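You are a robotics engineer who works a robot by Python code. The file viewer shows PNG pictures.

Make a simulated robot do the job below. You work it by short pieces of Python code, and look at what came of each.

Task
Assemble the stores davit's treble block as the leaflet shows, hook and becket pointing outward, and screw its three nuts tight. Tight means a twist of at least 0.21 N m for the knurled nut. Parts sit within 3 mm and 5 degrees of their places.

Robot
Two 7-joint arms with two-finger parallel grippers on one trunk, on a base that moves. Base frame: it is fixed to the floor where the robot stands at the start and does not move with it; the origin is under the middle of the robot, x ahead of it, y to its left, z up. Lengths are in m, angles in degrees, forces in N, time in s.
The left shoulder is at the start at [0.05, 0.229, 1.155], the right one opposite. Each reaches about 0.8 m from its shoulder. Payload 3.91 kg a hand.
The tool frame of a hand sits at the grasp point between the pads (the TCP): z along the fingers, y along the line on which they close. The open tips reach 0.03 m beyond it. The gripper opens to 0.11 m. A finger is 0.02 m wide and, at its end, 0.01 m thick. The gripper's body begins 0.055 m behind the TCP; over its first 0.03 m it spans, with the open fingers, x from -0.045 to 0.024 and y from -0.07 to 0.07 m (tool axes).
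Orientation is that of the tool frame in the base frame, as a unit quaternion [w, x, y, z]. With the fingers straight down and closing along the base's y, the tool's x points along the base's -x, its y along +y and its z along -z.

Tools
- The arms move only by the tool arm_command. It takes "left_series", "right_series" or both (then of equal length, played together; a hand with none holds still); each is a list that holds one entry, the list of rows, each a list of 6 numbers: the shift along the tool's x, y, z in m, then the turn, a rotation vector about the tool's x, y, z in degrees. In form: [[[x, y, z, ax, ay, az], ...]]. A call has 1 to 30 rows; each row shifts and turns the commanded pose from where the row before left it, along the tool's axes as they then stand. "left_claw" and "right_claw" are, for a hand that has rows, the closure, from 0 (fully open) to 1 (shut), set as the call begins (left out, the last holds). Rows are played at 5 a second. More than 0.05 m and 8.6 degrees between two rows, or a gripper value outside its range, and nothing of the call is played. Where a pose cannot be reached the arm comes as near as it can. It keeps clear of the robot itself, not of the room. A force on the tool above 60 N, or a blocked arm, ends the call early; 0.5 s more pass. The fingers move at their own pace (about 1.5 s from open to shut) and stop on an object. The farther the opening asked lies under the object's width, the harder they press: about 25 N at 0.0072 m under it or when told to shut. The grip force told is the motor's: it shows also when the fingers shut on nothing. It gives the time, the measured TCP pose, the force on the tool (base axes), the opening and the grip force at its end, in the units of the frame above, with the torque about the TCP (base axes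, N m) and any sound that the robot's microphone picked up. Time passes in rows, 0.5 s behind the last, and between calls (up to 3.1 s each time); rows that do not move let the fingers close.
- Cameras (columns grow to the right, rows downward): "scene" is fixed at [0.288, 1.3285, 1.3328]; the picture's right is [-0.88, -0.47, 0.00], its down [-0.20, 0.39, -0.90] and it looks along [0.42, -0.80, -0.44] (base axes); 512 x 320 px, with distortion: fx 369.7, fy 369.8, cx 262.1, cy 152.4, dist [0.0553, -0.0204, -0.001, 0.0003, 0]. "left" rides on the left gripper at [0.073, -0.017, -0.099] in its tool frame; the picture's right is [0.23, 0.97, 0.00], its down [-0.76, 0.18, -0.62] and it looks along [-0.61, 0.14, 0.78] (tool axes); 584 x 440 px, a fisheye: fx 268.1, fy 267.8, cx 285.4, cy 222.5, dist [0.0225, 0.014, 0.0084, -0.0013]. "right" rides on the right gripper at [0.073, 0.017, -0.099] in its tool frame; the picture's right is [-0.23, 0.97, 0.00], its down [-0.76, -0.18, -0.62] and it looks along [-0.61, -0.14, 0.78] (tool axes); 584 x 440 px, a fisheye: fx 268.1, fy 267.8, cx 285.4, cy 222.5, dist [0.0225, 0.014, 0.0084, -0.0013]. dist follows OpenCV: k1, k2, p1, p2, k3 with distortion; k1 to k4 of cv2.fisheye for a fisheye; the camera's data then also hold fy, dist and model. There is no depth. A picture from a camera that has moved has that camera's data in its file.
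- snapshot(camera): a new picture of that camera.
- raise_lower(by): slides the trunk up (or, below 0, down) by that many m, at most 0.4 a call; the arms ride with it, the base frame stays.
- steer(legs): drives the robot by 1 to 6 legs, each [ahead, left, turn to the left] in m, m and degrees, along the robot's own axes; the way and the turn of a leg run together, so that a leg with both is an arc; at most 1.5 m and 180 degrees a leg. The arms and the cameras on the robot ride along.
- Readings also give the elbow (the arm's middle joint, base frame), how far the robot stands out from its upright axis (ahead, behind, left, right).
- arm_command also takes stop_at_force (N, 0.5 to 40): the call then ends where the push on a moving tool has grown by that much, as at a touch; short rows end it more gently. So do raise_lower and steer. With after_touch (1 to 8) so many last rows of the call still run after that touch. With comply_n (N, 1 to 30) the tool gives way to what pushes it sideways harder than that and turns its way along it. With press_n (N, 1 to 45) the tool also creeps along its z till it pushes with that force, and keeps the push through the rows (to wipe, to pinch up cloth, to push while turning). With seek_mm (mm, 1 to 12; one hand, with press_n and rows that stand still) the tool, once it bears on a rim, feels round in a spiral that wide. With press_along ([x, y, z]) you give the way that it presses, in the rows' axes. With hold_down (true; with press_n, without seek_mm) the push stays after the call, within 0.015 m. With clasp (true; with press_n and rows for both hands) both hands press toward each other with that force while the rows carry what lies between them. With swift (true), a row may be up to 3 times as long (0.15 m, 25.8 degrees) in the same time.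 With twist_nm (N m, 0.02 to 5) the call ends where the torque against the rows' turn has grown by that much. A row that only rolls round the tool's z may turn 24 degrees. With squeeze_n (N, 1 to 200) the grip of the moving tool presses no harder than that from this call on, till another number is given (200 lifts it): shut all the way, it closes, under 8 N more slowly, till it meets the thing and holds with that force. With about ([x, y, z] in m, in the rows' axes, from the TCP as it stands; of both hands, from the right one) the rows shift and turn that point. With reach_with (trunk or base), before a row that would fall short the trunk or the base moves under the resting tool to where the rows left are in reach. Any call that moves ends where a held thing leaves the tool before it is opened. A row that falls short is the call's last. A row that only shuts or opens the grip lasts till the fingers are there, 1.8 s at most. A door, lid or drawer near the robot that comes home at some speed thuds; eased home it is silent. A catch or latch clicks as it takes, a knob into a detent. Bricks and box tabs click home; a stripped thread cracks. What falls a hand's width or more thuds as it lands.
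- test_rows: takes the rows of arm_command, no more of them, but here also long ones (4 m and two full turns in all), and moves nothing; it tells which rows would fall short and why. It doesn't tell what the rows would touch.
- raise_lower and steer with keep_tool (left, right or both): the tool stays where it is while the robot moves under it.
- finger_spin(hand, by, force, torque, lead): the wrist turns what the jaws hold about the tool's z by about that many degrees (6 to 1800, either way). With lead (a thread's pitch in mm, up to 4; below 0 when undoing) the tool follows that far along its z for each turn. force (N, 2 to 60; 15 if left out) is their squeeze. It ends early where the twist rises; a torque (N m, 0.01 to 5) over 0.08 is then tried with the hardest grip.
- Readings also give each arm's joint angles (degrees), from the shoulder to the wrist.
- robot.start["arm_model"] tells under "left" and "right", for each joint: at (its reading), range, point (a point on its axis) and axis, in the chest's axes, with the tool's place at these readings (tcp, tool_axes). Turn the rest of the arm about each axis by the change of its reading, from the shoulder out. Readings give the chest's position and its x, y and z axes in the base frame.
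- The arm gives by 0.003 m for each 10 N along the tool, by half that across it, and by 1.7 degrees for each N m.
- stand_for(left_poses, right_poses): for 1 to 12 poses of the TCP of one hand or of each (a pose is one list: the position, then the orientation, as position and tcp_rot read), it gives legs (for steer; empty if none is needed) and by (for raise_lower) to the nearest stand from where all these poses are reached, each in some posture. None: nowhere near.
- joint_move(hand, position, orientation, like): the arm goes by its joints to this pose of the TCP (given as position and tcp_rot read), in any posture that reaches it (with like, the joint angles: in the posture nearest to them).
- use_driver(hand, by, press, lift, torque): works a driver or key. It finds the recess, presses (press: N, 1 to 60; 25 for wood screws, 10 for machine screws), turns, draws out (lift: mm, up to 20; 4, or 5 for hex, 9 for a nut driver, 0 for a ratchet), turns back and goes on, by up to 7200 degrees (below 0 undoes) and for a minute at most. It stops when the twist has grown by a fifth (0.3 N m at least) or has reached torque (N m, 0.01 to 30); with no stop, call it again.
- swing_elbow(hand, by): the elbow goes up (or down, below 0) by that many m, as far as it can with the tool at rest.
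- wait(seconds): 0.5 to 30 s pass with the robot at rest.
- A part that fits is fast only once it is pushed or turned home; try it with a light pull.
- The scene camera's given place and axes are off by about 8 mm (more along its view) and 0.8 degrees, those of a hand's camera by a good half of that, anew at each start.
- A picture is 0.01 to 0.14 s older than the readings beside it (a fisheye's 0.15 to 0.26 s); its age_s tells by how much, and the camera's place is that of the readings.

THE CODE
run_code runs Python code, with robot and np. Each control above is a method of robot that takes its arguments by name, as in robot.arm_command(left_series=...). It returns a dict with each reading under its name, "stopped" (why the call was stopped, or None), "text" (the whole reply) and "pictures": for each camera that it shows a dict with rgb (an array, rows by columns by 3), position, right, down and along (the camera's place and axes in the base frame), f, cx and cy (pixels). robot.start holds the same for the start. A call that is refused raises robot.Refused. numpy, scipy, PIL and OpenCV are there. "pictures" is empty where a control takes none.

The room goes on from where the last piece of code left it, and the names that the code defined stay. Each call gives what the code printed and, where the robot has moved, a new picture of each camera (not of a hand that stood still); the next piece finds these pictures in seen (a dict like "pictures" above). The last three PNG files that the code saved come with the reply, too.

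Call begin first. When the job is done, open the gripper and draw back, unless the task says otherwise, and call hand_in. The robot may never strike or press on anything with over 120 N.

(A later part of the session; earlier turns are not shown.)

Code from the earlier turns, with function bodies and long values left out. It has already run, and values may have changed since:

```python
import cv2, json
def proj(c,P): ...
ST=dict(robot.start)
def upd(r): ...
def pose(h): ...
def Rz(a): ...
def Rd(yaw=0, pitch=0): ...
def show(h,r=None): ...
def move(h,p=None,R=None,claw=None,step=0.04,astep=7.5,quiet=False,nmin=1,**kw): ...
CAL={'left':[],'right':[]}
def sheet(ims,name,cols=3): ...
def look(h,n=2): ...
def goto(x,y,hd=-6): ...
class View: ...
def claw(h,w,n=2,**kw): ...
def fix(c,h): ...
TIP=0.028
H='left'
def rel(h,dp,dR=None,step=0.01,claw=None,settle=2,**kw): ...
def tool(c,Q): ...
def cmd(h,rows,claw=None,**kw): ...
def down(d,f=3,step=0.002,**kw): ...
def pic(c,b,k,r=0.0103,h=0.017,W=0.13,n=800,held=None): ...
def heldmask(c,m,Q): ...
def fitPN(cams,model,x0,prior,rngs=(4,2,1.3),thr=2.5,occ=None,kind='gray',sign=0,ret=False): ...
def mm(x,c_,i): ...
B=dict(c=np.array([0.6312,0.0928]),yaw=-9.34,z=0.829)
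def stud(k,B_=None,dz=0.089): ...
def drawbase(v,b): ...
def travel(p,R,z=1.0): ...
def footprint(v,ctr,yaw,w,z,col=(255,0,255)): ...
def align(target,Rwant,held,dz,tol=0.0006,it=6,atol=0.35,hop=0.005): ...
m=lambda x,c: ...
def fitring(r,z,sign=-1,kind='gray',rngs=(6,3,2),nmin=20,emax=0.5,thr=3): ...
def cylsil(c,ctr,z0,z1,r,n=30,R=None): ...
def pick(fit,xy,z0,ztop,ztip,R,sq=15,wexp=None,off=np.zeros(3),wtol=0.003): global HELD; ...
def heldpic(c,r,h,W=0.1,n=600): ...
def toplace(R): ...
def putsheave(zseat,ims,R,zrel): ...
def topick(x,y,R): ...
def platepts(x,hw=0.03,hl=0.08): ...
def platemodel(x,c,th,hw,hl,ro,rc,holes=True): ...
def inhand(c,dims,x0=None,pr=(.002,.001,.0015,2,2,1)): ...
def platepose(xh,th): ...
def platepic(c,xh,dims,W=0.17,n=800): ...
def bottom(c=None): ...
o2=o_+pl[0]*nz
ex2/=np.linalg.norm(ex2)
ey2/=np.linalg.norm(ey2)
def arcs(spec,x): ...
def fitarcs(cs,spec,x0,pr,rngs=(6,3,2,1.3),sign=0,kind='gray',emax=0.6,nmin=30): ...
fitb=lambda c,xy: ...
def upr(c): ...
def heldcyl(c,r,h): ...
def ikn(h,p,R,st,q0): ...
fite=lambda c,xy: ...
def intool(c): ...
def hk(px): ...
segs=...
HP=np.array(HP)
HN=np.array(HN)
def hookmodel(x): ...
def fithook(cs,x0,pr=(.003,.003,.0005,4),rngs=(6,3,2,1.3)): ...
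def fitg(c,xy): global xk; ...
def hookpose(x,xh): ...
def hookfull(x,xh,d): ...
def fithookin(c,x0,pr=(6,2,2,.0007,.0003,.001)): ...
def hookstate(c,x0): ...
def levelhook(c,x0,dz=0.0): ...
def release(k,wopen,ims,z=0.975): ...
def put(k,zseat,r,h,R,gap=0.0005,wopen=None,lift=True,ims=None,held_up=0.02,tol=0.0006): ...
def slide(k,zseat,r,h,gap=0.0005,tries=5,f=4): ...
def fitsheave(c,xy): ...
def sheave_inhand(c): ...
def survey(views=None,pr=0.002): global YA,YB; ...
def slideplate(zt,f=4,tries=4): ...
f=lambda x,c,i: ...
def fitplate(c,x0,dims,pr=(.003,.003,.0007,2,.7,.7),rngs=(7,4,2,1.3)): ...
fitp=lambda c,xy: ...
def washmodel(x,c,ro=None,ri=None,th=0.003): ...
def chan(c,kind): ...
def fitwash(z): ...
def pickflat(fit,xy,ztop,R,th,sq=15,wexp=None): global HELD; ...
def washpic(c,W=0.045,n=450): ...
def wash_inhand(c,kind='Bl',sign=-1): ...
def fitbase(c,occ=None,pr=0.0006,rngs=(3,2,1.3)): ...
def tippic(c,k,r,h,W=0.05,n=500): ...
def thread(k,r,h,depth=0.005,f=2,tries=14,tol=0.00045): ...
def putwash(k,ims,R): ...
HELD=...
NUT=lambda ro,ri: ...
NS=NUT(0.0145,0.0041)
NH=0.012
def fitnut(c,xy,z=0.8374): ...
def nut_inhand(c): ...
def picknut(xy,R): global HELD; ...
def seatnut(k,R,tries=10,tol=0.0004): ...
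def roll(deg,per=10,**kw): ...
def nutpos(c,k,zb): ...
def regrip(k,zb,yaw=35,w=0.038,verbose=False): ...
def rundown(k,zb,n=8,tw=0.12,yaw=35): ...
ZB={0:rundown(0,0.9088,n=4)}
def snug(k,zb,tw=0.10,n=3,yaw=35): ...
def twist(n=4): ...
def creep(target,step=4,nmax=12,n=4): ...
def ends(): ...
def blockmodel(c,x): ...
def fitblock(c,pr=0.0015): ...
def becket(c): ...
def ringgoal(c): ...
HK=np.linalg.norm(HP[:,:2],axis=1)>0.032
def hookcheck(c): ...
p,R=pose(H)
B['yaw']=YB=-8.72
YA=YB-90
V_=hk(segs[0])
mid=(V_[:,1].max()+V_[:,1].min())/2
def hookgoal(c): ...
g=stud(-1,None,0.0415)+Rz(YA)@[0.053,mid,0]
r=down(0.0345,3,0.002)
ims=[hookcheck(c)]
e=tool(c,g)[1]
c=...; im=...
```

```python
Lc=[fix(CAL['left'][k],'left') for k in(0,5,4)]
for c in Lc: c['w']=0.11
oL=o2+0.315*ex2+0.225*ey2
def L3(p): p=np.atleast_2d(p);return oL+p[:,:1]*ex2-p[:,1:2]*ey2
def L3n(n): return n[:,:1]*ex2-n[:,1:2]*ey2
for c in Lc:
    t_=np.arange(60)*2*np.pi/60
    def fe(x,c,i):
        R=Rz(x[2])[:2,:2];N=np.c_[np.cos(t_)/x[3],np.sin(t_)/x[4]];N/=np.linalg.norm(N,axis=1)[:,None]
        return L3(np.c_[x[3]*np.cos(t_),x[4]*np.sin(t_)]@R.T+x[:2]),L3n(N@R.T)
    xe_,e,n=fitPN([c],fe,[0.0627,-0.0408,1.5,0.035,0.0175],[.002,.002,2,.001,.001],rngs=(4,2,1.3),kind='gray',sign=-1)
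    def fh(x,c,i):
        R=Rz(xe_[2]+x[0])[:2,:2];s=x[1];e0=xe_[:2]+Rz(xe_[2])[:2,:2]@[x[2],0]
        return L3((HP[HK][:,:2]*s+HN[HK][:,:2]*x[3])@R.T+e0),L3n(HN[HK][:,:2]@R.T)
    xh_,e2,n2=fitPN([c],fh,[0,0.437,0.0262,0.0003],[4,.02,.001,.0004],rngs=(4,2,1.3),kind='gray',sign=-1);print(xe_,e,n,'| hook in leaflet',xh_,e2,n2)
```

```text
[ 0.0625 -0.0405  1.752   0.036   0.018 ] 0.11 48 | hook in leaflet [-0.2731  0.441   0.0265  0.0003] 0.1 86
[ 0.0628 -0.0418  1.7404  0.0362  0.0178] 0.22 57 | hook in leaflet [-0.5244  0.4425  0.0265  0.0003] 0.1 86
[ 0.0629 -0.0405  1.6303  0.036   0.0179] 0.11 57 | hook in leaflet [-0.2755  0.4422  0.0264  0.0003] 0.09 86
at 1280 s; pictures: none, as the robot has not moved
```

```python
B['c']=np.array([0.6320,0.0922]);B['yaw']=YB=-8.45;YA=YB-90
def fitbase(c,occ=None,pr=0.0007,rngs=(4,2,1.3)):
    x,e,n=fitPN([c],lambda x,c,i:blockmodel(c,x),[*B['c'],B['yaw'],0.8292],[pr,pr,0.2,0.0004],occ=occ,rngs=rngs)
    return dict(c=x[:2],yaw=round(x[2],2),z=x[3],e=e,n=n)
def drawbase(v,b):
    v.dots(blockmodel(v.c,[*b['c'],b['yaw'],b['z']])[0],(0,255,0));return v
move(H,[0.68,0.28,1.0],Rd(-60),claw=0.6);goto(0.28,0.22)
c=travel([0.7235,0.607,0.893],Rd(-96));xy=fitnut(c,[0.7235,0.607]);print(xy)
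im=picknut(xy,Rd(-96));print(HELD)
move(H,[0.70,0.5,1.0],Rd(-60));move(H,[0.66,0.25,1.0],Rd(0));goto(0.275,0.16)
c=seatnut(-1,Rd(YB+25));print(ST['left_joint angles'],bottom(c))
sheet([im,pic(c,fitbase(c,heldcyl(c,0.015,NH)),-1,0.0145,NH,W=0.16,n=600)],'a.png')
```

```text
left p [0.6837 0.2818 0.9994] yaw -60.26 z [ 0.0013  0.0062 -1.    ] F [0.7, 0.0, -0.3] T [-0.02, 0.0, -0.01] w 0.0501 gf 0.0 t 1283.5 
base [0.2801, 0.2191, -6.6] None
[0.7244 0.6062]
  err mm [  0.5   0.3 -23.1] deg [-0.48 -0.11  0.09]
  err mm [-0.4  0.3  0.4] deg [ 0.23 -0.4   0.01]
  err mm [-0.   0.3 -2. ] deg [-0.04  0.15  0.06]
  err mm [ 0.1  0.4 -0.4] deg [-0.09  0.04  0.07]
left p [0.7243 0.6062 0.8547] yaw -96.00 z [ 0.0015  0.0013 -1.    ] F [0.2, -0.4, 0.5] T [-0.02, -0.04, 0.03] w 0.0444 gf 0.1 t 1295.0 
  off [ 0.16  0.84 17.6 ]
left p [0.7244 0.6061 0.8549] yaw -96.00 z [ 0.003   0.0027 -1.    ] F [1.3, -0.1, 0.0] T [-0.02, -0.03, -0.01] w 0.0271 gf 25.0 t 1297.9 
  nut [ -0.2161   0.3233 -17.5777] 0.22 49
[0.0002 0.0003 0.0296]
left p [0.6995 0.4993 0.999 ] yaw -59.59 z [-0.0017  0.001  -1.    ] F [0.4, 1.0, -0.7] T [-0.01, 0.01, 0.02] w 0.0271 gf 24.8 t 1301.2 
left p [0.6601 0.2507 1.0019] yaw -0.34 z [ 0.002 -0.002 -1.   ] F [-0.7, 1.0, 0.4] T [0.03, 0.0, 0.03] w 0.0271 gf 25.2 t 1303.3 
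base [0.2758, 0.1622, -6.7] None
  err mm [ -0.9  -1.1 -17.2] deg [-0.01 -0.44  0.13]
  err mm [ 0.1 -1.7 -0. ] deg [-0.3   0.04  0.22]
  err mm [ 0.6  0.2 -1.1] deg [0.13 0.29 0.24]
  err mm [ 0.5  0.3 -0.1] deg [ 0.1   0.2  -0.34]
  err mm [0.3 1.2 0.4] deg [-0.08 -0.37  0.17]
  err mm [-0.1 -0.1 -0. ] deg [ 0.02 -0.05 -0.04]
  e [ 0.15  0.47 -1.89]
  e [-0.09 -0.16 -0.44]
left p [0.625  0.0337 0.9408] yaw 16.55 z [ 0.  0. -1.] F [0.5, 0.4, -0.5] T [0.0, -0.02, -0.02] w 0.0271 gf 25.4 t 1317.9 
touch: stud-nut [-0.11 -0.76  6.7 ] [-0.01, 0.29, -0.93]
[90.9, 1.1, -94.7, 95.1, 90.5, -85.2, 117.0] [0.6239 0.0338 0.9116]
at 1319 s; pictures: scene, right, left, a.png
```

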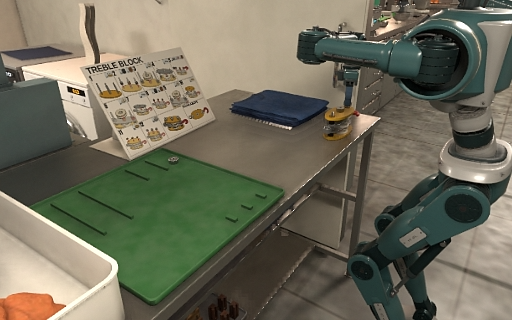

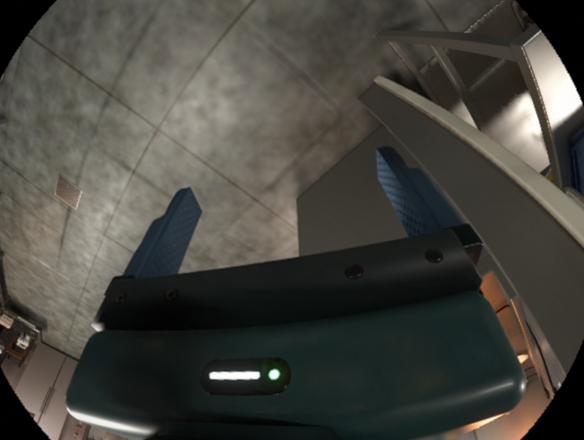

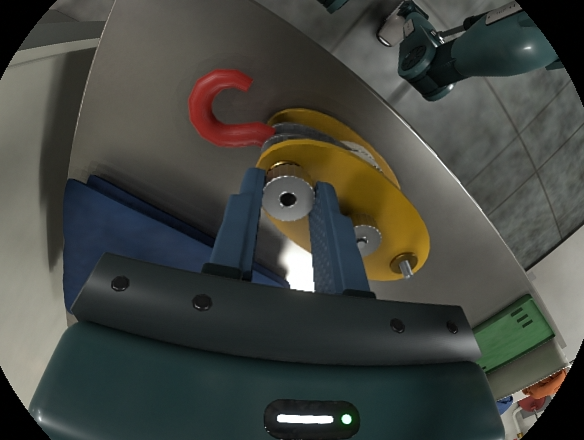

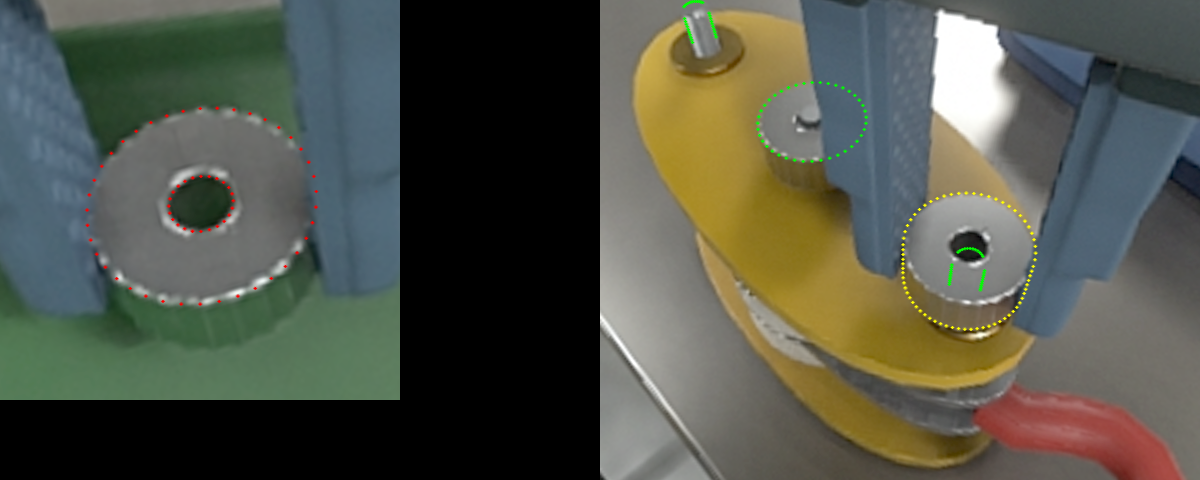

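```python
def startnut(k):
    r=down(0.005,3,0.0007);c=look(H,3);z0=bottom(c)[2];print('start at',z0,bool(r['stopped']));assert r['stopped'] and z0<0.9125
    r=roll(270,10,press_n=4,twist_nm=0.2);c=look(H,3);z1=bottom(c)[2];print('after turn',z1,bool(r['stopped']))
    r=cmd(H,[[0,0,-0.0005,0,0,0]]*8,stop_at_force=7);show(H);c=look(H,2);print('after pull',bottom(c)[2],ST[H+'_mean force'])
    assert ST[H+'_mean force'][2]<-2 or r['stopped']
    return z1
zb=startnut(-1);zb=0.9097
ZB[-1]=rundown(-1,zb,n=5,tw=0.2);NUTS=[0,-1]
c=look(H,3);print(ZB,twist())
```

```text
!! stopped in row 4 (left hand): the force on the tool changed by as much as was asked; the commanded pose now lies on the row's line, as far along as the tool got
left p [0.6241 0.0331 0.939 ] yaw 16.55 z [-0.002  -0.0003 -1.    ] F [-0.2, -0.9, -2.6] T [0.03, 0.0, 0.02] w 0.0271 gf 25.0 t 1320.0 STOP:stopped in row 4 (left hand): the force on the tool changed by as much as was asked; the commanded pose now lies on the row's line, as far along as the tool got
start at 0.9086585744776883 True
left p [0.6242 0.0329 0.9379] yaw 106.58 z [-0.0044  0.0008 -1.    ] F [-2.7, 1.3, 1.3] T [0.06, 0.03, -0.02] w 0.0271 gf 25.1 t 1326.5 
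after turn 0.9085822350273649 False
!! stopped in row 8 (left hand): the force on the tool changed by as much as was asked; the commanded pose now lies on the row's line, as far along as the tool got
left p [0.6243 0.0329 0.938 ] yaw 106.51 z [-0.004 -0.002 -1.   ] F [-1.7, -0.7, 0.0] T [0.01, 0.05, 0.0] w 0.0271 gf 24.7 t 1329.6 STOP:stopped in row 8 (left hand): the force on the tool changed by as much as was asked; the commanded pose now lies on the row's line, as far along as the tool got
after pull 0.908634830462004 [-2.3, -1.38, 0.12]
  regrip [ 0.42  0.27 -0.08] nut [0.6235 0.0324 0.9216] 0.31 59
left p [0.6237 0.0329 0.9403] yaw 104.79 z [ 0.0004 -0.0028 -1.    ] F [1.4, -2.5, 2.8] T [-0.16, -0.08, 0.02] w 0.0271 gf 24.6 t 1345.0 
  turned 290, nut bottom ~0.9087
  regrip [-0.36 -0.31  0.08] nut [0.6229 0.0328 0.9207] 0.28 48
left p [0.6231 0.0334 0.9393] yaw 104.70 z [-0.0016  0.0012 -1.    ] F [1.3, 0.6, 2.5] T [-0.02, 0.0, 0.06] w 0.0269 gf 24.7 t 1360.5 
  turned 289, nut bottom ~0.9077
  regrip [-0.52 -0.2  -0.49] nut [0.6235 0.0339 0.9196] 0.33 56
left p [0.6228 0.0328 0.9376] yaw 104.70 z [-0.0047  0.0037 -1.    ] F [-1.6, 1.4, 3.4] T [-0.01, 0.02, 0.05] w 0.0269 gf 25.1 t 1375.1 
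  turned 289, nut bottom ~0.9067
  regrip [-0.08 -0.53  0.37] nut [0.6226 0.0329 0.9186] 0.31 48
left p [0.6236 0.033  0.9359] yaw 105.02 z [ 0.0012  0.0016 -1.    ] F [1.5, -1.0, 4.5] T [-0.04, 0.02, 0.13] w 0.0272 gf 25.1 t 1389.3 
  turned 289, nut bottom ~0.9057
  regrip [ 0.61  0.32 -0.51] nut [0.623  0.0336 0.9176] 0.35 55
!! stopped in row 7 (left hand): the torque grew by the amount asked; the commanded pose is now the measured one
left p [0.6223 0.0336 0.9369] yaw -28.71 z [-0.0009  0.0044 -1.    ] F [0.6, 0.4, -0.4] T [-0.01, 0.02, -0.1] w 0.0268 gf 25.1 t 1401.7 STOP:stopped in row 7 (left hand): the torque grew by the amount asked; the commanded pose is now the measured one
  turned 63, nut bottom ~0.9055
{0: 0.9043, -1: 0.9054659722222222} -0.0375
at 1404 s; pictures: scene, left
```

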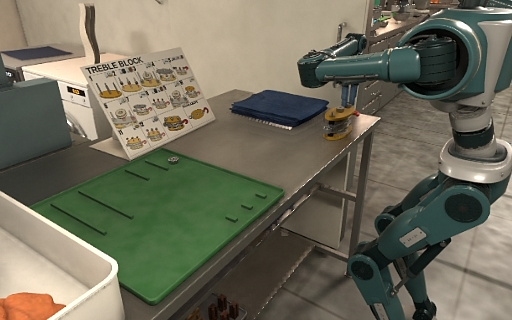

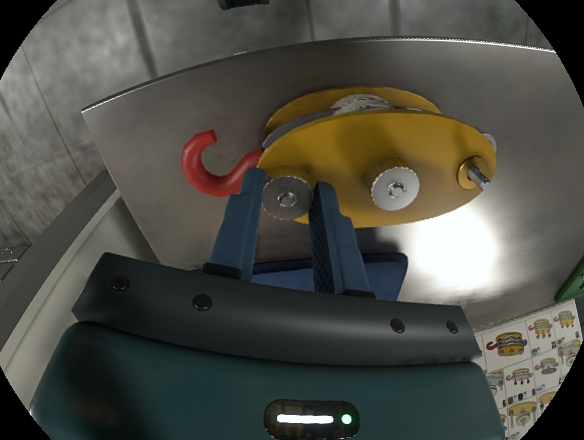

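```python
T=creep(0.14,8,12,n=3);c=look(H);print(fitbase(c,heldcyl(c,0.015,NH),pr=0.002),c['P'],ST['left_joint angles'][6]);print(nutpos(c,-1,0.9045))
```

```text
(deg,Nm) [(7.9, 0.143)] F [-1.8, 2.3, 0.4]
{'c': array([0.6327, 0.0924]), 'yaw': np.float64(-8.43), 'z': np.float64(0.8290892448342982), 'e': 0.3, 'n': 67} [0.6225 0.0333 0.9373] 63.0
(array([0.6239, 0.0328, 0.9165]), 0.33, 43)
at 1406 s; pictures: scene, left
```

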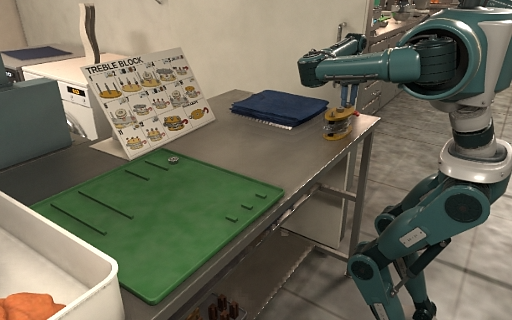

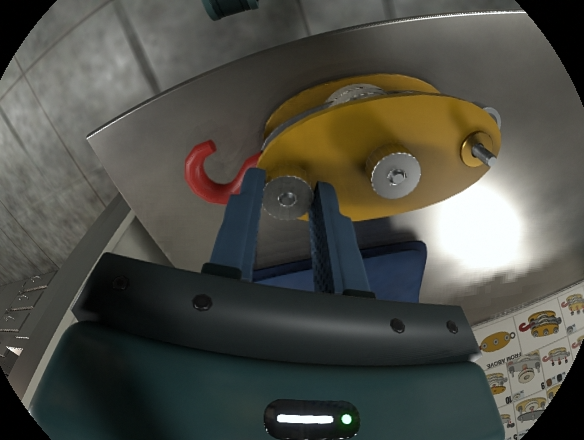

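```python
ZB[-1]=0.9043
claw(H,0.040,4);rel(H,[0,0,0.06],step=0.01);claw(H,0.044,1)
topick(0.37,0.40,Rd(-96))
c=travel([0.990,0.570,0.893],Rd(-96));xy=fitnut(c,[0.990,0.570]);print(xy)
ims=[footprint(View(c,[*xy,0.835],0.1,400,gamma=0.6).dots(arcs(NS,[*xy,0.8374,0])[0]),xy,-96,0.044,0.828).im]
try:
    ims.append(picknut(xy,Rd(-96)));print(HELD)
    toplace(Rd(0))
    c=seatnut(1,Rd(YB+25));print(ST['left_joint angles'],bottom(c))
    ims.append(pic(c,fitbase(c,heldcyl(c,0.015,NH)),1,0.0145,NH,W=0.16,n=500))
finally: sheet(ims,'a.png')
```

```text
base [0.3693, 0.4019, -6.2] None
[0.9901 0.5695]
  err mm [  0.6   0.2 -25.6] deg [-0.07  0.11  0.06]
  err mm [0.3 2.3 0. ] deg [-0.09  0.04  0.  ]
  err mm [-0.4 -0.5  0.5] deg [-0.14  0.12  0.02]
left p [0.9889 0.5711 0.8563] yaw -96.00 z [ 0.003   0.0027 -1.    ] F [-0.7, 0.4, -0.2] T [-0.02, -0.01, -0.02] w 0.0442 gf 0.1 t 1422.9 
  off [-2.16  0.83 18.09]
  off [-0.46 -0.42 18.21]
  off [ 0.2   0.49 17.96]
left p [0.9901 0.5678 0.8558] yaw -96.00 z [ 0.0001  0.0028 -1.    ] F [0.0, 0.0, 0.1] T [0.02, 0.05, 0.0] w 0.0282 gf 24.9 t 1427.8 
  nut [ -0.1864   0.3034 -17.9508] 0.3 51
[0.0002 0.0003 0.03  ]
base [0.28, 0.2198, -6.0] None
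  err mm [  0.4   1.2 -18.9] deg [-0.13 -0.14 -0.18]
  err mm [-0.8 -1.1  1. ] deg [0.4  0.14 0.37]
  err mm [ 0.5 -0.5 -0.6] deg [-0.08 -0.11 -0.09]
  e [ 0.4  -0.72 -2.72]
  e [ 0.95  0.67 -1.12]
  e [-0.18  0.3   0.53]
left p [0.6416 0.1508 0.9391] yaw 16.68 z [-0.0023  0.0017 -1.    ] F [-1.0, 0.0, -0.3] T [0.02, -0.01, 0.03] w 0.0282 gf 25.1 t 1446.6 
touch: stud-nut [-0.35  0.24  7.95] [0.13, 0.29, -0.34]
[80.5, 11.1, -84.4, 103.4, 81.9, -95.8, 114.2] [0.6411 0.1509 0.9096]
at 1447 s; pictures: scene, right, left, a.png
```

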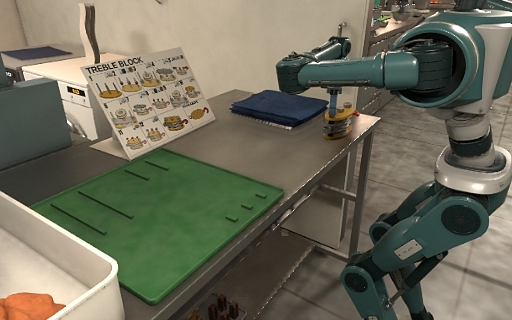

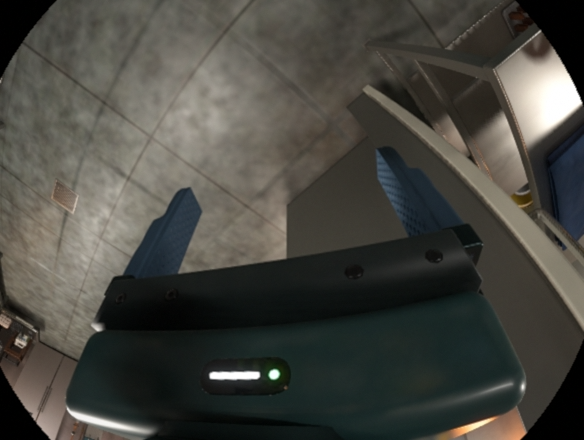

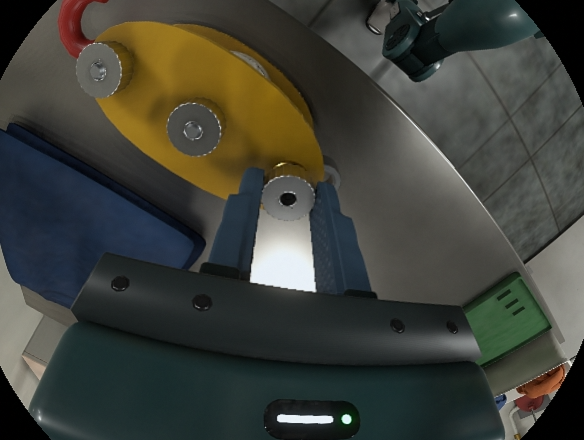

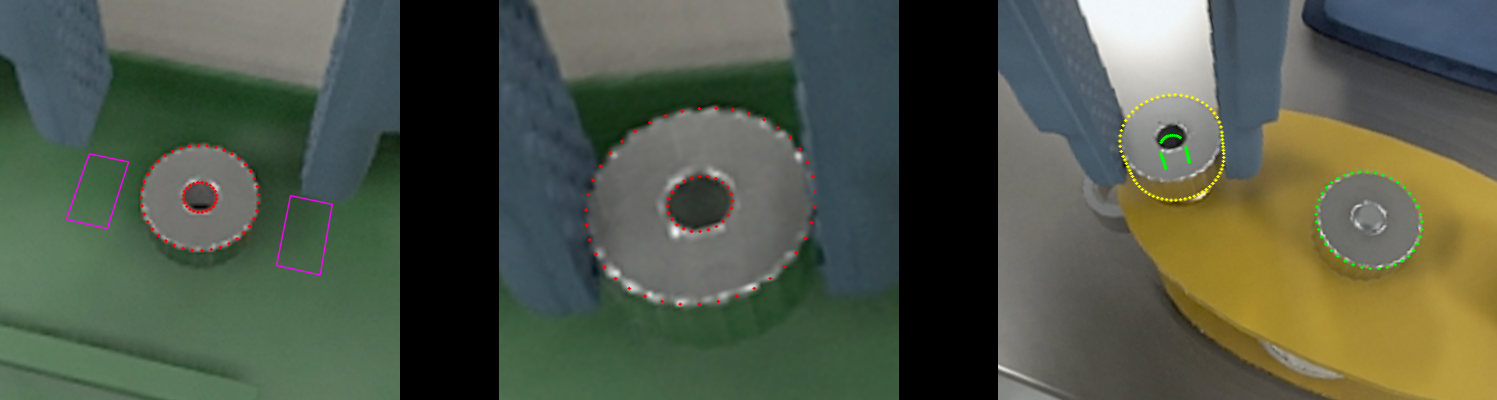

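```python
zb=startnut(1)
ZB[1]=rundown(1,0.9090,n=6,tw=0.2);NUTS=[0,-1,1]
T=creep(0.14,8,12,n=3);c=look(H);print(ZB,fitbase(c,heldcyl(c,0.015,NH),pr=0.002),ST['left_joint angles'][6])
```

```text
!! stopped in row 2 (left hand): the force on the tool changed by as much as was asked; the commanded pose now lies on the row's line, as far along as the tool got
left p [0.6428 0.1518 0.9402] yaw 16.68 z [-0.0023  0.0017 -1.    ] F [-0.6, 0.4, 0.3] T [-0.01, 0.03, 0.0] w 0.0282 gf 25.2 t 1448.3 STOP:stopped in row 2 (left hand): the force on the tool changed by as much as was asked; the commanded pose now lies on the row's line, as far along as the tool got
start at 0.9101427022681544 True
left p [0.6402 0.1523 0.9378] yaw 106.42 z [-0.0004  0.0028 -1.    ] F [-3.2, 2.1, 2.6] T [-0.01, 0.0, 0.01] w 0.0282 gf 25.5 t 1454.8 
after turn 0.9084347677504999 False
!! stopped in row 8 (left hand): the force on the tool changed by as much as was asked; the commanded pose now lies on the row's line, as far along as the tool got
left p [0.6402 0.1523 0.9378] yaw 106.42 z [-0.0004  0.0028 -1.    ] F [-1.1, 0.5, -0.8] T [0.01, 0.03, -0.04] w 0.0282 gf 24.3 t 1457.8 STOP:stopped in row 8 (left hand): the force on the tool changed by as much as was asked; the commanded pose now lies on the row's line, as far along as the tool got
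after pull 0.9080168043495669 [-1.75, 2.01, -0.16]
  regrip [-0.17  0.45  0.36] nut [0.6415 0.1519 0.921 ] 0.28 55
left p [0.6414 0.1509 0.9384] yaw 104.95 z [ 0.0056  0.0007 -1.    ] F [0.9, 0.4, 3.0] T [0.0, 0.0, 0.05] w 0.0281 gf 25.2 t 1471.9 
  turned 289, nut bottom ~0.9080
  regrip [0.54 0.01 0.21] nut [0.6416 0.1511 0.92  ] 0.25 46
left p [0.6406 0.1516 0.938 ] yaw 104.95 z [ 0.0044 -0.0009 -1.    ] F [1.1, -2.6, 1.8] T [-0.01, 0.0, 0.02] w 0.0279 gf 24.8 t 1486.6 
  turned 289, nut bottom ~0.9070
  regrip [-0.31  0.07  0.76] nut [0.6409 0.1517 0.919 ] 0.32 51
left p [0.6404 0.1526 0.9362] yaw 104.38 z [ 0.0004 -0.0028 -1.    ] F [0.7, 0.2, 2.9] T [-0.02, -0.02, 0.04] w 0.0277 gf 25.4 t 1500.3 
  turned 289, nut bottom ~0.9060
  regrip [ 0.12 -0.54  0.89] nut [0.6414 0.1521 0.918 ] 0.35 46
left p [0.6418 0.1513 0.9353] yaw 105.11 z [ 0. -0. -1.] F [1.1, -0.7, 2.9] T [-0.01, -0.02, 0.13] w 0.0278 gf 25.1 t 1514.2 
  turned 289, nut bottom ~0.9050
  regrip [0.59 0.02 0.62] nut [0.6416 0.1518 0.917 ] 0.35 51
!! stopped in row 6 (left hand): the torque grew by the amount asked; the commanded pose is now the measured one
left p [0.6405 0.151  0.9353] yaw -12.86 z [ 0.0002  0.002  -1.    ] F [-0.9, -0.2, 0.9] T [-0.01, -0.01, -0.05] w 0.0274 gf 25.2 t 1524.6 STOP:stopped in row 6 (left hand): the torque grew by the amount asked; the commanded pose is now the measured one
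  turned 47, nut bottom ~0.9048
  (deg,Nm) [(7.6, 0.113), (15.5, 0.103), (23.5, 0.123), (31.3, 0.13), (39.3, 0.12), (47.1, 0.123), (55.1, 0.197)] F [-0.5, -0.1, -0.3]
{0: 0.9043, -1: 0.9043, 1: 0.9048232638888889} {'c': array([0.632 , 0.0922]), 'yaw': np.float64(-8.45), 'z': np.float64(0.8292), 'e': nan, 'n': 0} 29.3
at 1535 s; pictures: scene, left
```

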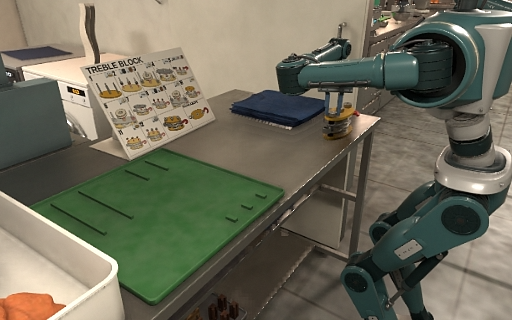

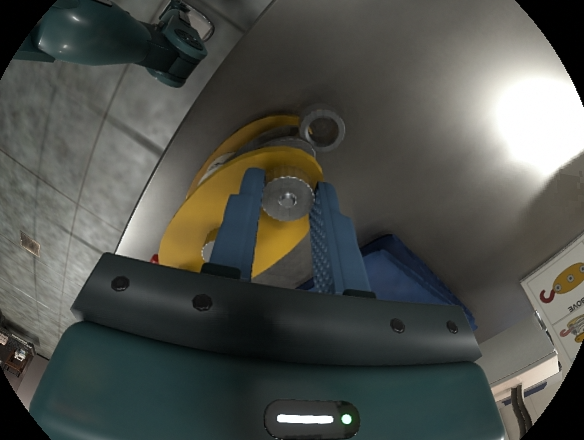

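```python
ZB[1]=0.9043
def tighten(k,target=0.33,step=3,nmax=14,n=4):
    y0=ST[H+'_joint angles'][6];b0=fitbase(look(H,0),heldcyl(look(H,0),0.015,NH),pr=0.003,rngs=(7,4,2));log=[]
    for i in range(nmax):
        cmd(H,[[0,0,0.00125*step/360,0,0,step]]+[[0]*6]);T=twist(n);c=look(H,0);b=fitbase(c,heldcyl(c,0.015,NH),pr=0.006,rngs=(9,5,2))
        log.append((round(y0-ST[H+'_joint angles'][6],1),round(T,3),round(float(b['yaw']-b0['yaw']),1),b['n']))
        if T>=target or abs(b['yaw']-b0['yaw'])>2.5: break
    print('  (deg,Nm,block turn,n)',log,'F',ST[H+'_wrist_force']);return T
c=regrip(1,0.9043,yaw=15);HELD=np.array([0,0,0.031]);print('zero',twist(6))
T=tighten(1,0.32,3,10)
```

```text
regrip [0.56 0.03 0.92] nut [0.6418 0.1516 0.9163] 0.28 53
zero -0.008333333333333333
  (deg,Nm,block turn,n) [(3.0, -0.015, -0.0, 77), (5.5, 0.125, 0.0, 79), (8.3, 0.125, -0.1, 78), (11.6, 0.13, -0.0, 77), (14.7, 0.14, -0.0, 80), (17.5, 0.125, -0.0, 79), (20.5, 0.145, -0.0, 77), (23.4, 0.12, -0.1, 80), (26.5, 0.168, -0.1, 79), (29.3, 0.168, -0.1, 79)] F [1.8, -3.9, -0.3]
at 1559 s; pictures: scene, left
```

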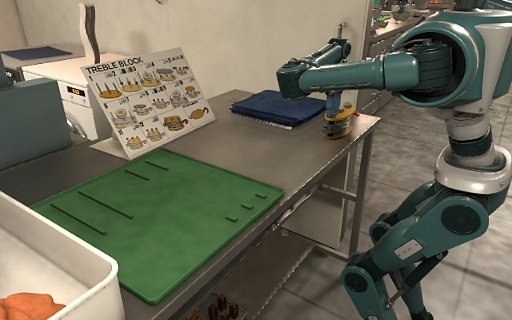

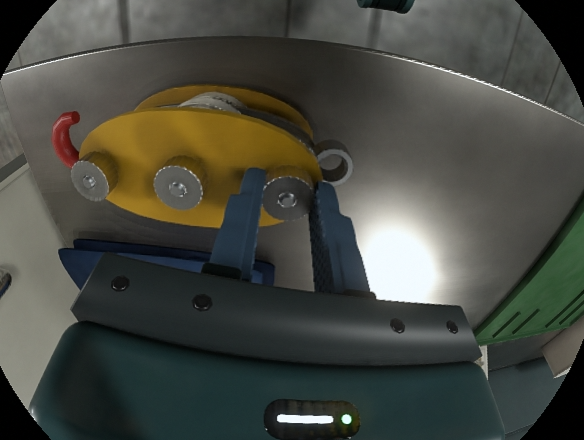

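```python
c=regrip(1,0.9042,yaw=60)
T=tighten(1,0.32,8,13)
```

```text
regrip [-0.04 -0.57  0.86] nut [0.6416 0.1509 0.9162] 0.3 46
  (deg,Nm,block turn,n) [(7.4, 0.168, 0.0, 28), (15.5, 0.12, 0.0, 41), (22.4, 0.417, -0.1, 51)] F [2.6, -1.9, -0.1]
at 1570 s; pictures: scene, left
```

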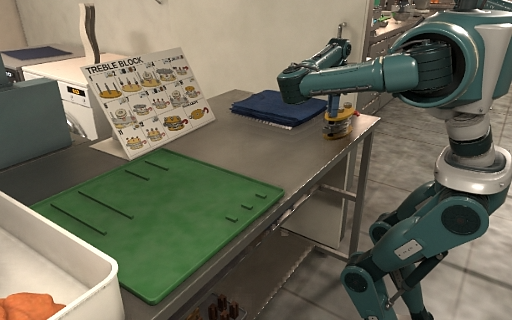

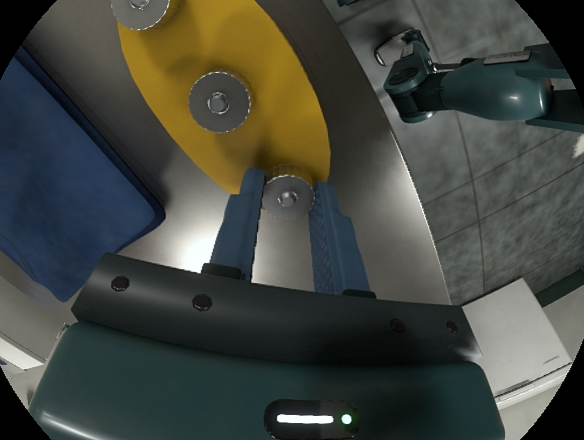

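```python
j0=ST['left_joint angles'][6];print('hold',twist(6),j0)
for d_ in(-0.6,-0.4,0.5,0.5,0.5):
    cmd(H,[[0,0,0,0,0,d_]]+[[0]*6]);print(d_,round(j0-ST['left_joint angles'][6],1),round(twist(5),3),ST['left_grip_width'])
    if ST['left_ft_torque'][2]>0.47: break
c=look(H,0);print(fitbase(c,heldcyl(c,0.015,NH),pr=0.003))
```

```text
hold 0.4066666666666667 133.9
-0.6 0.0 0.364 0.0275
-0.4 0.0 0.098 0.0275
0.5 0.3 0.246 0.0275
0.5 0.5 0.352 0.0275
0.5 1.2 0.34 0.0276
{'c': array([0.6313, 0.0933]), 'yaw': np.float64(-8.54), 'z': np.float64(0.8290463938367322), 'e': 0.29, 'n': 50}
at 1581 s; pictures: scene
```

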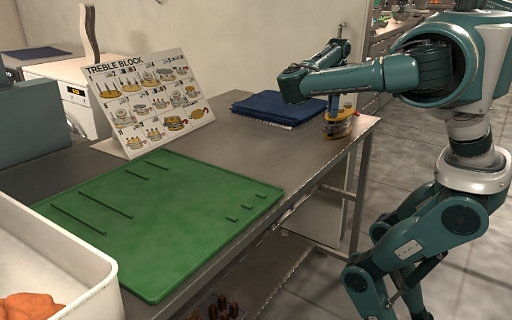

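```python
ims=[look(H,0)];T=tighten(1,0.45,2,5);ims.append(look(H,0))
sheet([View(upr(c),[0,0,-0.019],0.05,450,gamma=0.7,up=[1,0,0]).im for c in ims],'a.png')
```

```text
(deg,Nm,block turn,n) [(1.8, 0.325, 0.0, 58), (3.9, 0.258, 0.0, 59), (5.9, 0.242, 0.0, 64), (7.7, 0.23, 0.0, 71), (10.1, 0.18, 0.0, 75)] F [-0.2, -0.6, -2.6]
at 1590 s; pictures: scene, left, a.png
```

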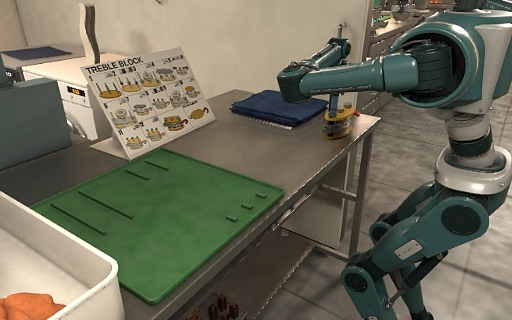

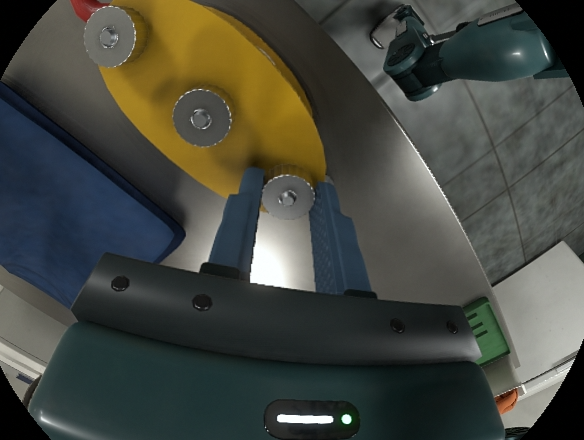

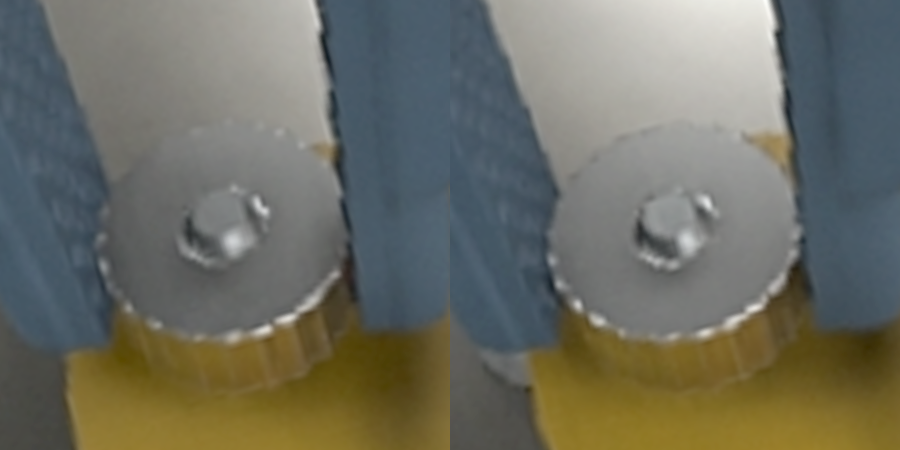

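```python
def unwrap(c,zb=None):
    d=upr(c);x,e,n=fitPN([d],lambda x,c,i:arcs(NS[:1],[*x,0]),[0,0,-0.0195],[.001,.0005,.0007],rngs=(4,2,1.3),kind='gray',sign=0)
    a=np.radians(np.arange(180-75,180+45,0.125));s=np.arange(-0.002,0.011,0.0001)
    A,S_=np.meshgrid(a,s);r=0.0145+np.minimum(S_,0);z=-np.maximum(S_,0)
    P=np.stack([x[0]+r*np.cos(A),x[1]+r*np.sin(A),x[2]+z],-1);uv=proj(d,P.reshape(-1,3)).reshape(A.shape+(2,)).astype(np.float32)
    im=cv2.remap(c['rgb'],uv[...,0],uv[...,1],cv2.INTER_CUBIC).astype(float);g=im.mean(2);g=g-cv2.GaussianBlur(g,(0,0),30)
    o=np.clip(128+g*7,0,255).astype(np.uint8);o=np.dstack([o]*3);o[:3,::120]=(255,0,0);o[-2:]=(0,0,255);return o
st=[unwrap(c) for c in ims];log=[]
for i in range(5):
    cmd(H,[[0,0,0,0,0,3]]+[[0]*6]);log.append((ST['left_joint angles'][6],round(twist(4),3),ST['left_grip_width']));st.append(unwrap(look(H,0)))
print(log);sheet(st,'a.png',1)
```

```text
[(119.8, 0.185, 0.028), (116.9, 0.12, 0.028), (113.7, 0.117, 0.028), (110.8, 0.068, 0.0277), (107.7, 0.05, 0.0274)]
at 1599 s; pictures: scene, left, a.png
```

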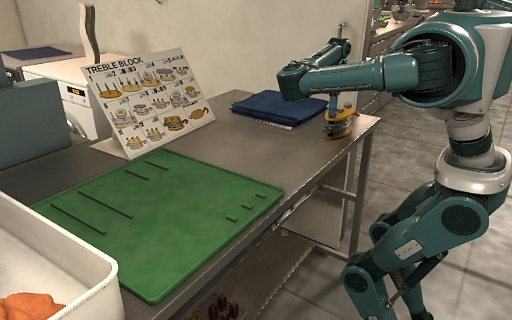

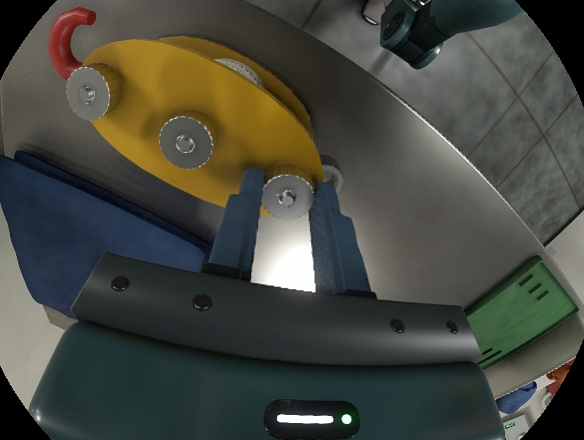

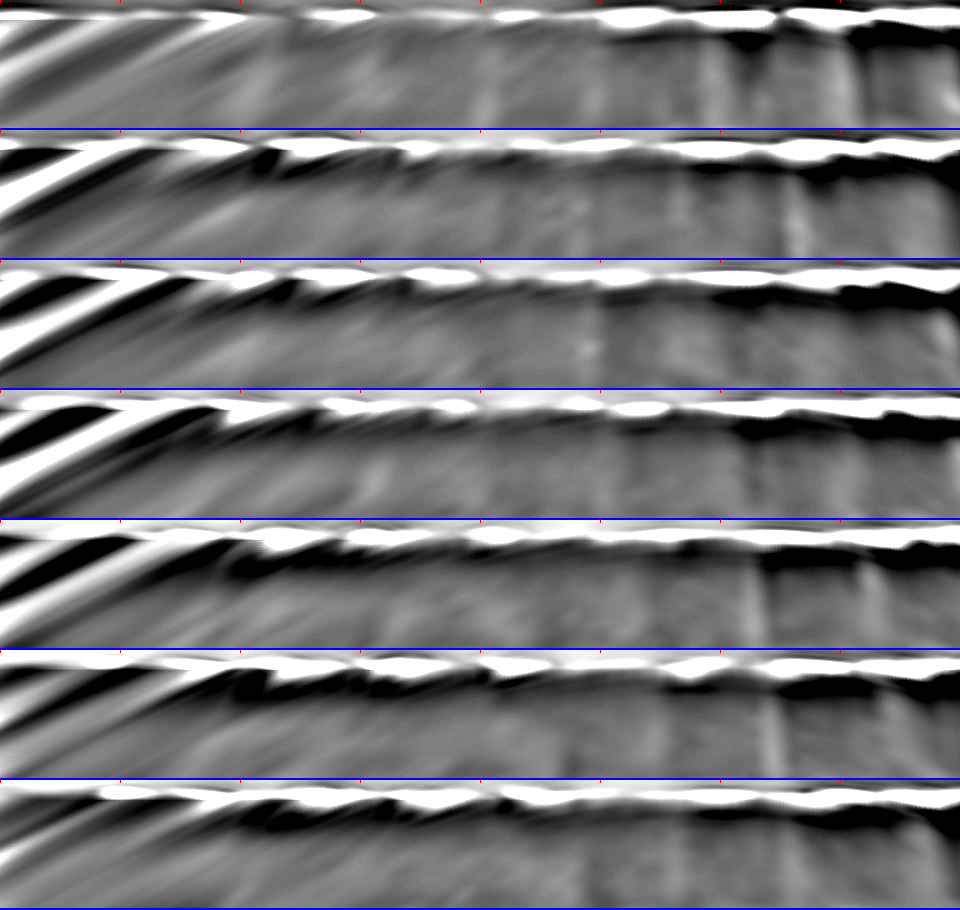

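```python
def tonut(k,yaw):
    claw(H,0.040,4);rel(H,[0,0,0.04],step=0.01)
    c=travel(np.r_[stud(k)[:2],0.975],Rd(yaw));c,t=align(lambda c:np.r_[nutpos(c,k,0.9042)[0][:2],0.9162+TIP+0.004],Rd(yaw),np.zeros(3),0,tol=0.001,it=3,atol=0.4)
    r=down(c['P'][2]-0.9352,3,0.002);assert not r['stopped']
    return regrip(k,0.9042,yaw)
claw(H,0.040,4);rel(H,[0,0,0.05],step=0.01);move(H,[0.64,0.16,1.0],Rd(0));goto(0.275,0.16)
c=tonut(-1,20)
T=tighten(-1,0.36,6,20,n=3)
```

```text
left p [0.6402 0.1597 1.0026] yaw -0.00 z [ 0.     0.002 -1.   ] F [0.5, 0.6, 0.3] T [0.02, 0.03, 0.0] w 0.0396 gf 0.0 t 1603.2 
base [0.2723, 0.1616, -6.1] None
  err mm [  1.4   1.5 -26. ] deg [-0.3  -0.23  0.11]
  err mm [-2.2 -0.5  1.1] deg [ 0.11 -0.   -0.35]
  err mm [-0.3  0.3 -1.2] deg [0.14 0.02 0.1 ]
left p [0.6228 0.0339 0.9354] yaw 19.92 z [ 0.0003 -0.002  -1.    ] F [-0.5, 0.1, 0.5] T [-0.02, -0.01, 0.0] w 0.0396 gf 0.1 t 1614.2 
  regrip [0.41 0.55 0.09] nut [0.6223 0.034  0.9161] 0.49 57
  (deg,Nm,block turn,n) [(5.9, 0.103, 0.1, 51), (12.2, 0.037, 0.0, 55), (18.1, -0.05, 0.0, 60), (24.1, 0.117, 0.0, 66), (30.0, 0.117, 0.0, 74), (35.9, 0.14, -0.0, 71), (41.7, 0.153, -0.0, 75), (47.7, 0.137, -0.1, 75), (53.8, 0.157, -0.1, 76), (60.0, 0.147, -0.1, 79), (65.8, 0.14, -0.1, 75), (71.8, 0.127, -0.1, 78), (77.9, 0.163, -0.1, 80), (83.7, 0.187, -0.1, 78), (89.9, 0.193, -0.1, 72), (95.7, 0.167, 0.1, 60), (102.0, 0.233, 0.0, 53), (107.7, 0.197, 0.0, 47), (113.8, 0.217, 0.1, 40), (119.5, 0.187, 0.1, 39)] F [-2.5, -0.2, 0.3]
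at 1646 s; pictures: scene, right, left
```

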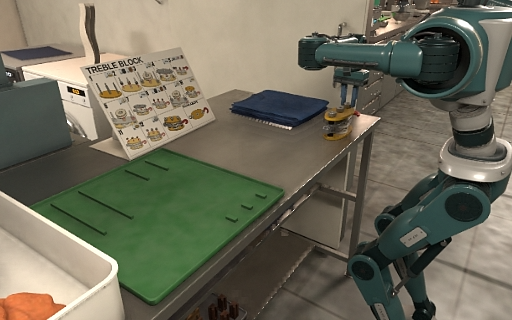

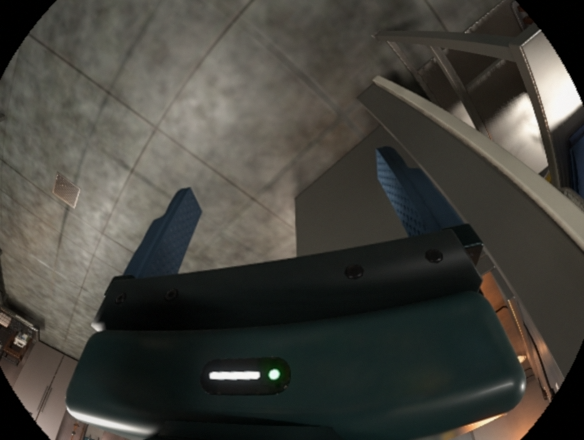

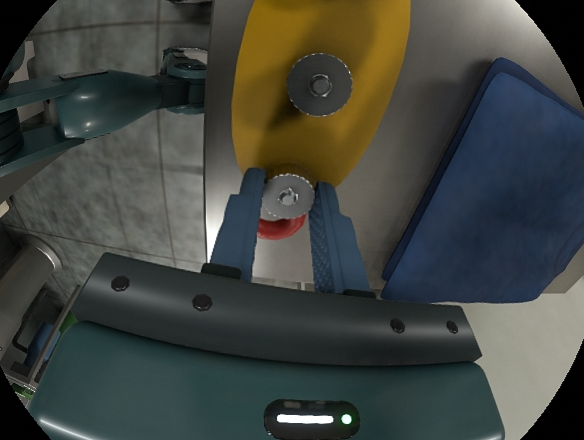

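```python
T=tighten(-1,0.36,6,20,n=3)
print(T,ST[H+'_joint angles'],ST[H+'_position'])
```

```text
(deg,Nm,block turn,n) [(6.3, 0.177, 0.0, 33), (12.3, 0.143, 0.0, 30), (18.4, 0.137, 0.0, 30), (24.5, 0.07, 0.0, 31), (30.6, -0.017, 0.0, 34), (36.1, 0.197, -0.1, 42), (42.5, 0.19, -0.1, 41), (48.1, 0.173, -0.3, 55), (54.2, 0.117, -0.2, 72), (60.5, 0.117, -0.1, 71), (66.9, 0.04, -0.0, 67), (72.1, 0.087, -0.1, 71), (77.6, 0.343, -0.1, 71), (83.9, 0.243, -0.1, 71), (90.1, 0.147, -0.2, 69), (96.0, 0.1, -0.2, 73), (102.2, 0.03, -0.2, 69), (108.2, 0.06, -0.1, 67), (113.5, 0.373, -0.2, 60)] F [-0.6, -2.0, -0.3]
0.37333333333333335 [89.1, 0.5, -93.5, 94.9, 88.6, -86.6, -112.9] [0.6223, 0.0335, 0.9345]
at 1673 s; pictures: scene, left
```

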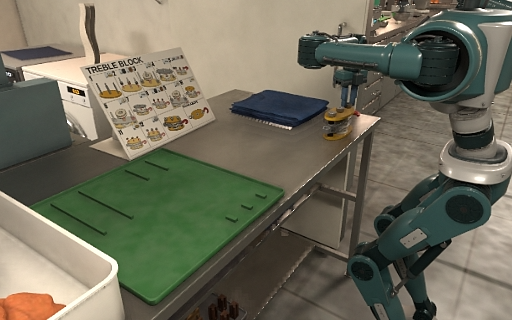

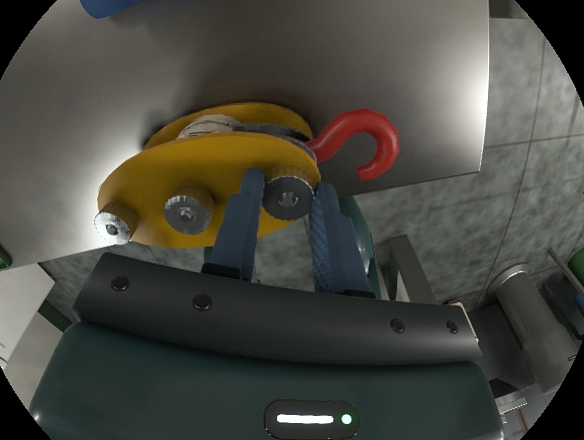

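```python
ims=[];log=[]
y0=ST[H+'_joint angles'][6]
for i in range(4):
    T=twist(4);c=look(H,0);ims.append(unwrap(c));log.append((round(y0-ST[H+'_joint angles'][6],1),round(T,3),ST[H+'_grip_width'],ST[H+'_wrist_force']))
    cmd(H,[[0,0,0,0,0,1.2],[0]*6])
print(log)
sheet(ims,'a.png',1)
```

```text
[(0.0, 0.338, 0.0272, [-1.1, -2.6, 0.3]), (1.5, 0.382, 0.0274, [1.1, 0.3, 0.6]), (2.5, 0.325, 0.0275, [-1.0, -0.4, -1.1]), (4.0, 0.312, 0.0276, [0.3, 0.1, -0.5])]
at 1680 s; pictures: scene, left, a.png
```

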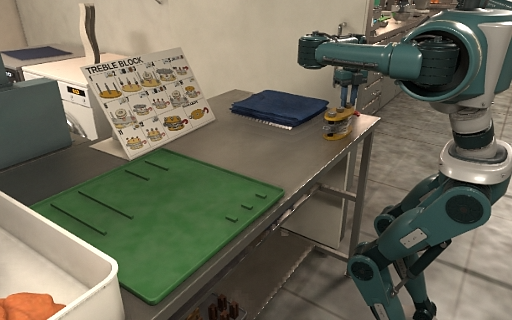

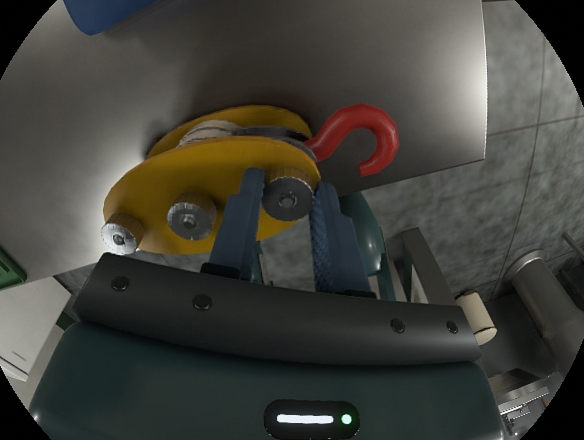

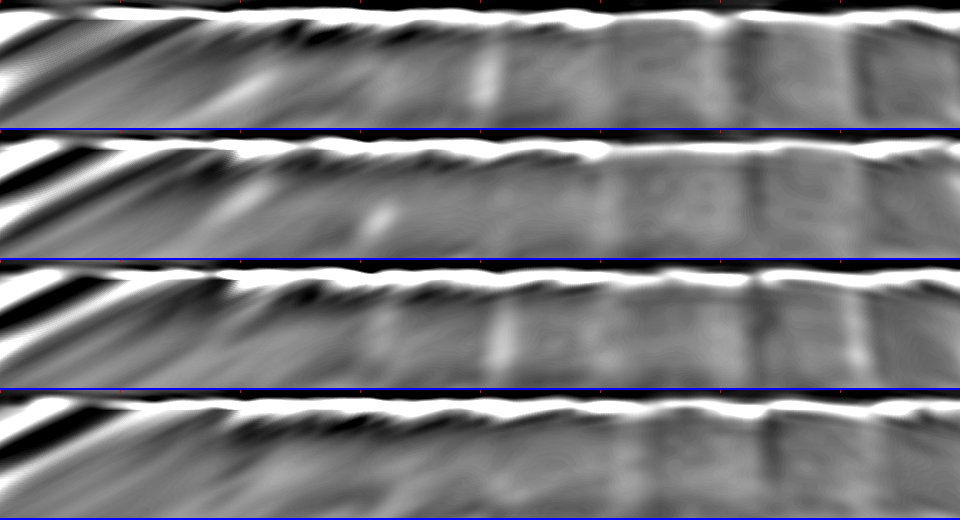

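```python
cmd(H,[[0,0,0,0,0,-2],[0]*6])
claw(H,0.040,4)
roll(-120,20)
c=tonut(0,20)
print(ST[H+'_joint angles'],ST[H+'_position'],ST[H+'_grip_width'])
T=tighten(0,0.36,5,24,n=3)
print(T,ST[H+'_joint angles'],ST[H+'_position'])
```

```text
left p [0.6232 0.0331 0.9355] yaw -96.81 z [ 0.0058  0.0025 -1.    ] F [0.6, 0.9, -0.8] T [-0.02, 0.02, 0.03] w 0.0398 gf 0.1 t 1683.5 
  err mm [  0.    0.2 -26.9] deg [-0.03 -0.33  0.07]
  err mm [-0.3  0.2 -0.4] deg [-0.21  0.14 -0.06]
left p [0.6321 0.0915 0.9372] yaw 20.15 z [ 0.0016  0.0023 -1.    ] F [-0.1, 0.8, 0.0] T [-0.03, 0.0, -0.02] w 0.0398 gf 0.0 t 1693.8 
  regrip [-0.17  0.14  0.77] nut [0.6325 0.0928 0.9161] 0.38 59
[88.8, 11.2, -95.0, 104.2, 87.5, -85.5, 119.1] [0.6328, 0.0927, 0.935] 0.028
  (deg,Nm,block turn,n) [(4.6, 0.037, 0.0, 48), (9.6, 0.047, 0.0, 49), (14.9, 0.02, 0.1, 48), (19.6, 0.057, -0.1, 55), (24.5, 0.05, -0.2, 62), (29.7, 0.03, -0.1, 62), (34.4, 0.05, -0.3, 70), (39.6, -0.043, -0.0, 59), (44.5, 0.017, 0.0, 59), (49.5, 0.043, 0.0, 58), (54.4, 0.06, 0.0, 53), (59.3, 0.06, 0.1, 53), (64.4, 0.087, 0.0, 54), (69.5, 0.01, 0.0, 48), (74.4, 0.13, 0.0, 40), (79.6, 0.107, 0.1, 29), (84.3, 0.09, 0.1, 31), (89.0, 0.27, 0.1, 31), (94.2, 0.303, 0.1, 38), (99.2, 0.267, 0.1, 39), (103.9, 0.217, 0.1, 33), (109.3, 0.127, 0.0, 38), (114.7, 0.067, 0.0, 38), (119.4, -0.047, 0.0, 38)] F [-0.3, -0.4, 0.3]
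-0.04666666666666667 [90.1, 11.2, -95.7, 104.6, 88.3, -84.5, -0.3] [0.6326, 0.0924, 0.9332]
at 1734 s; pictures: scene, left
```

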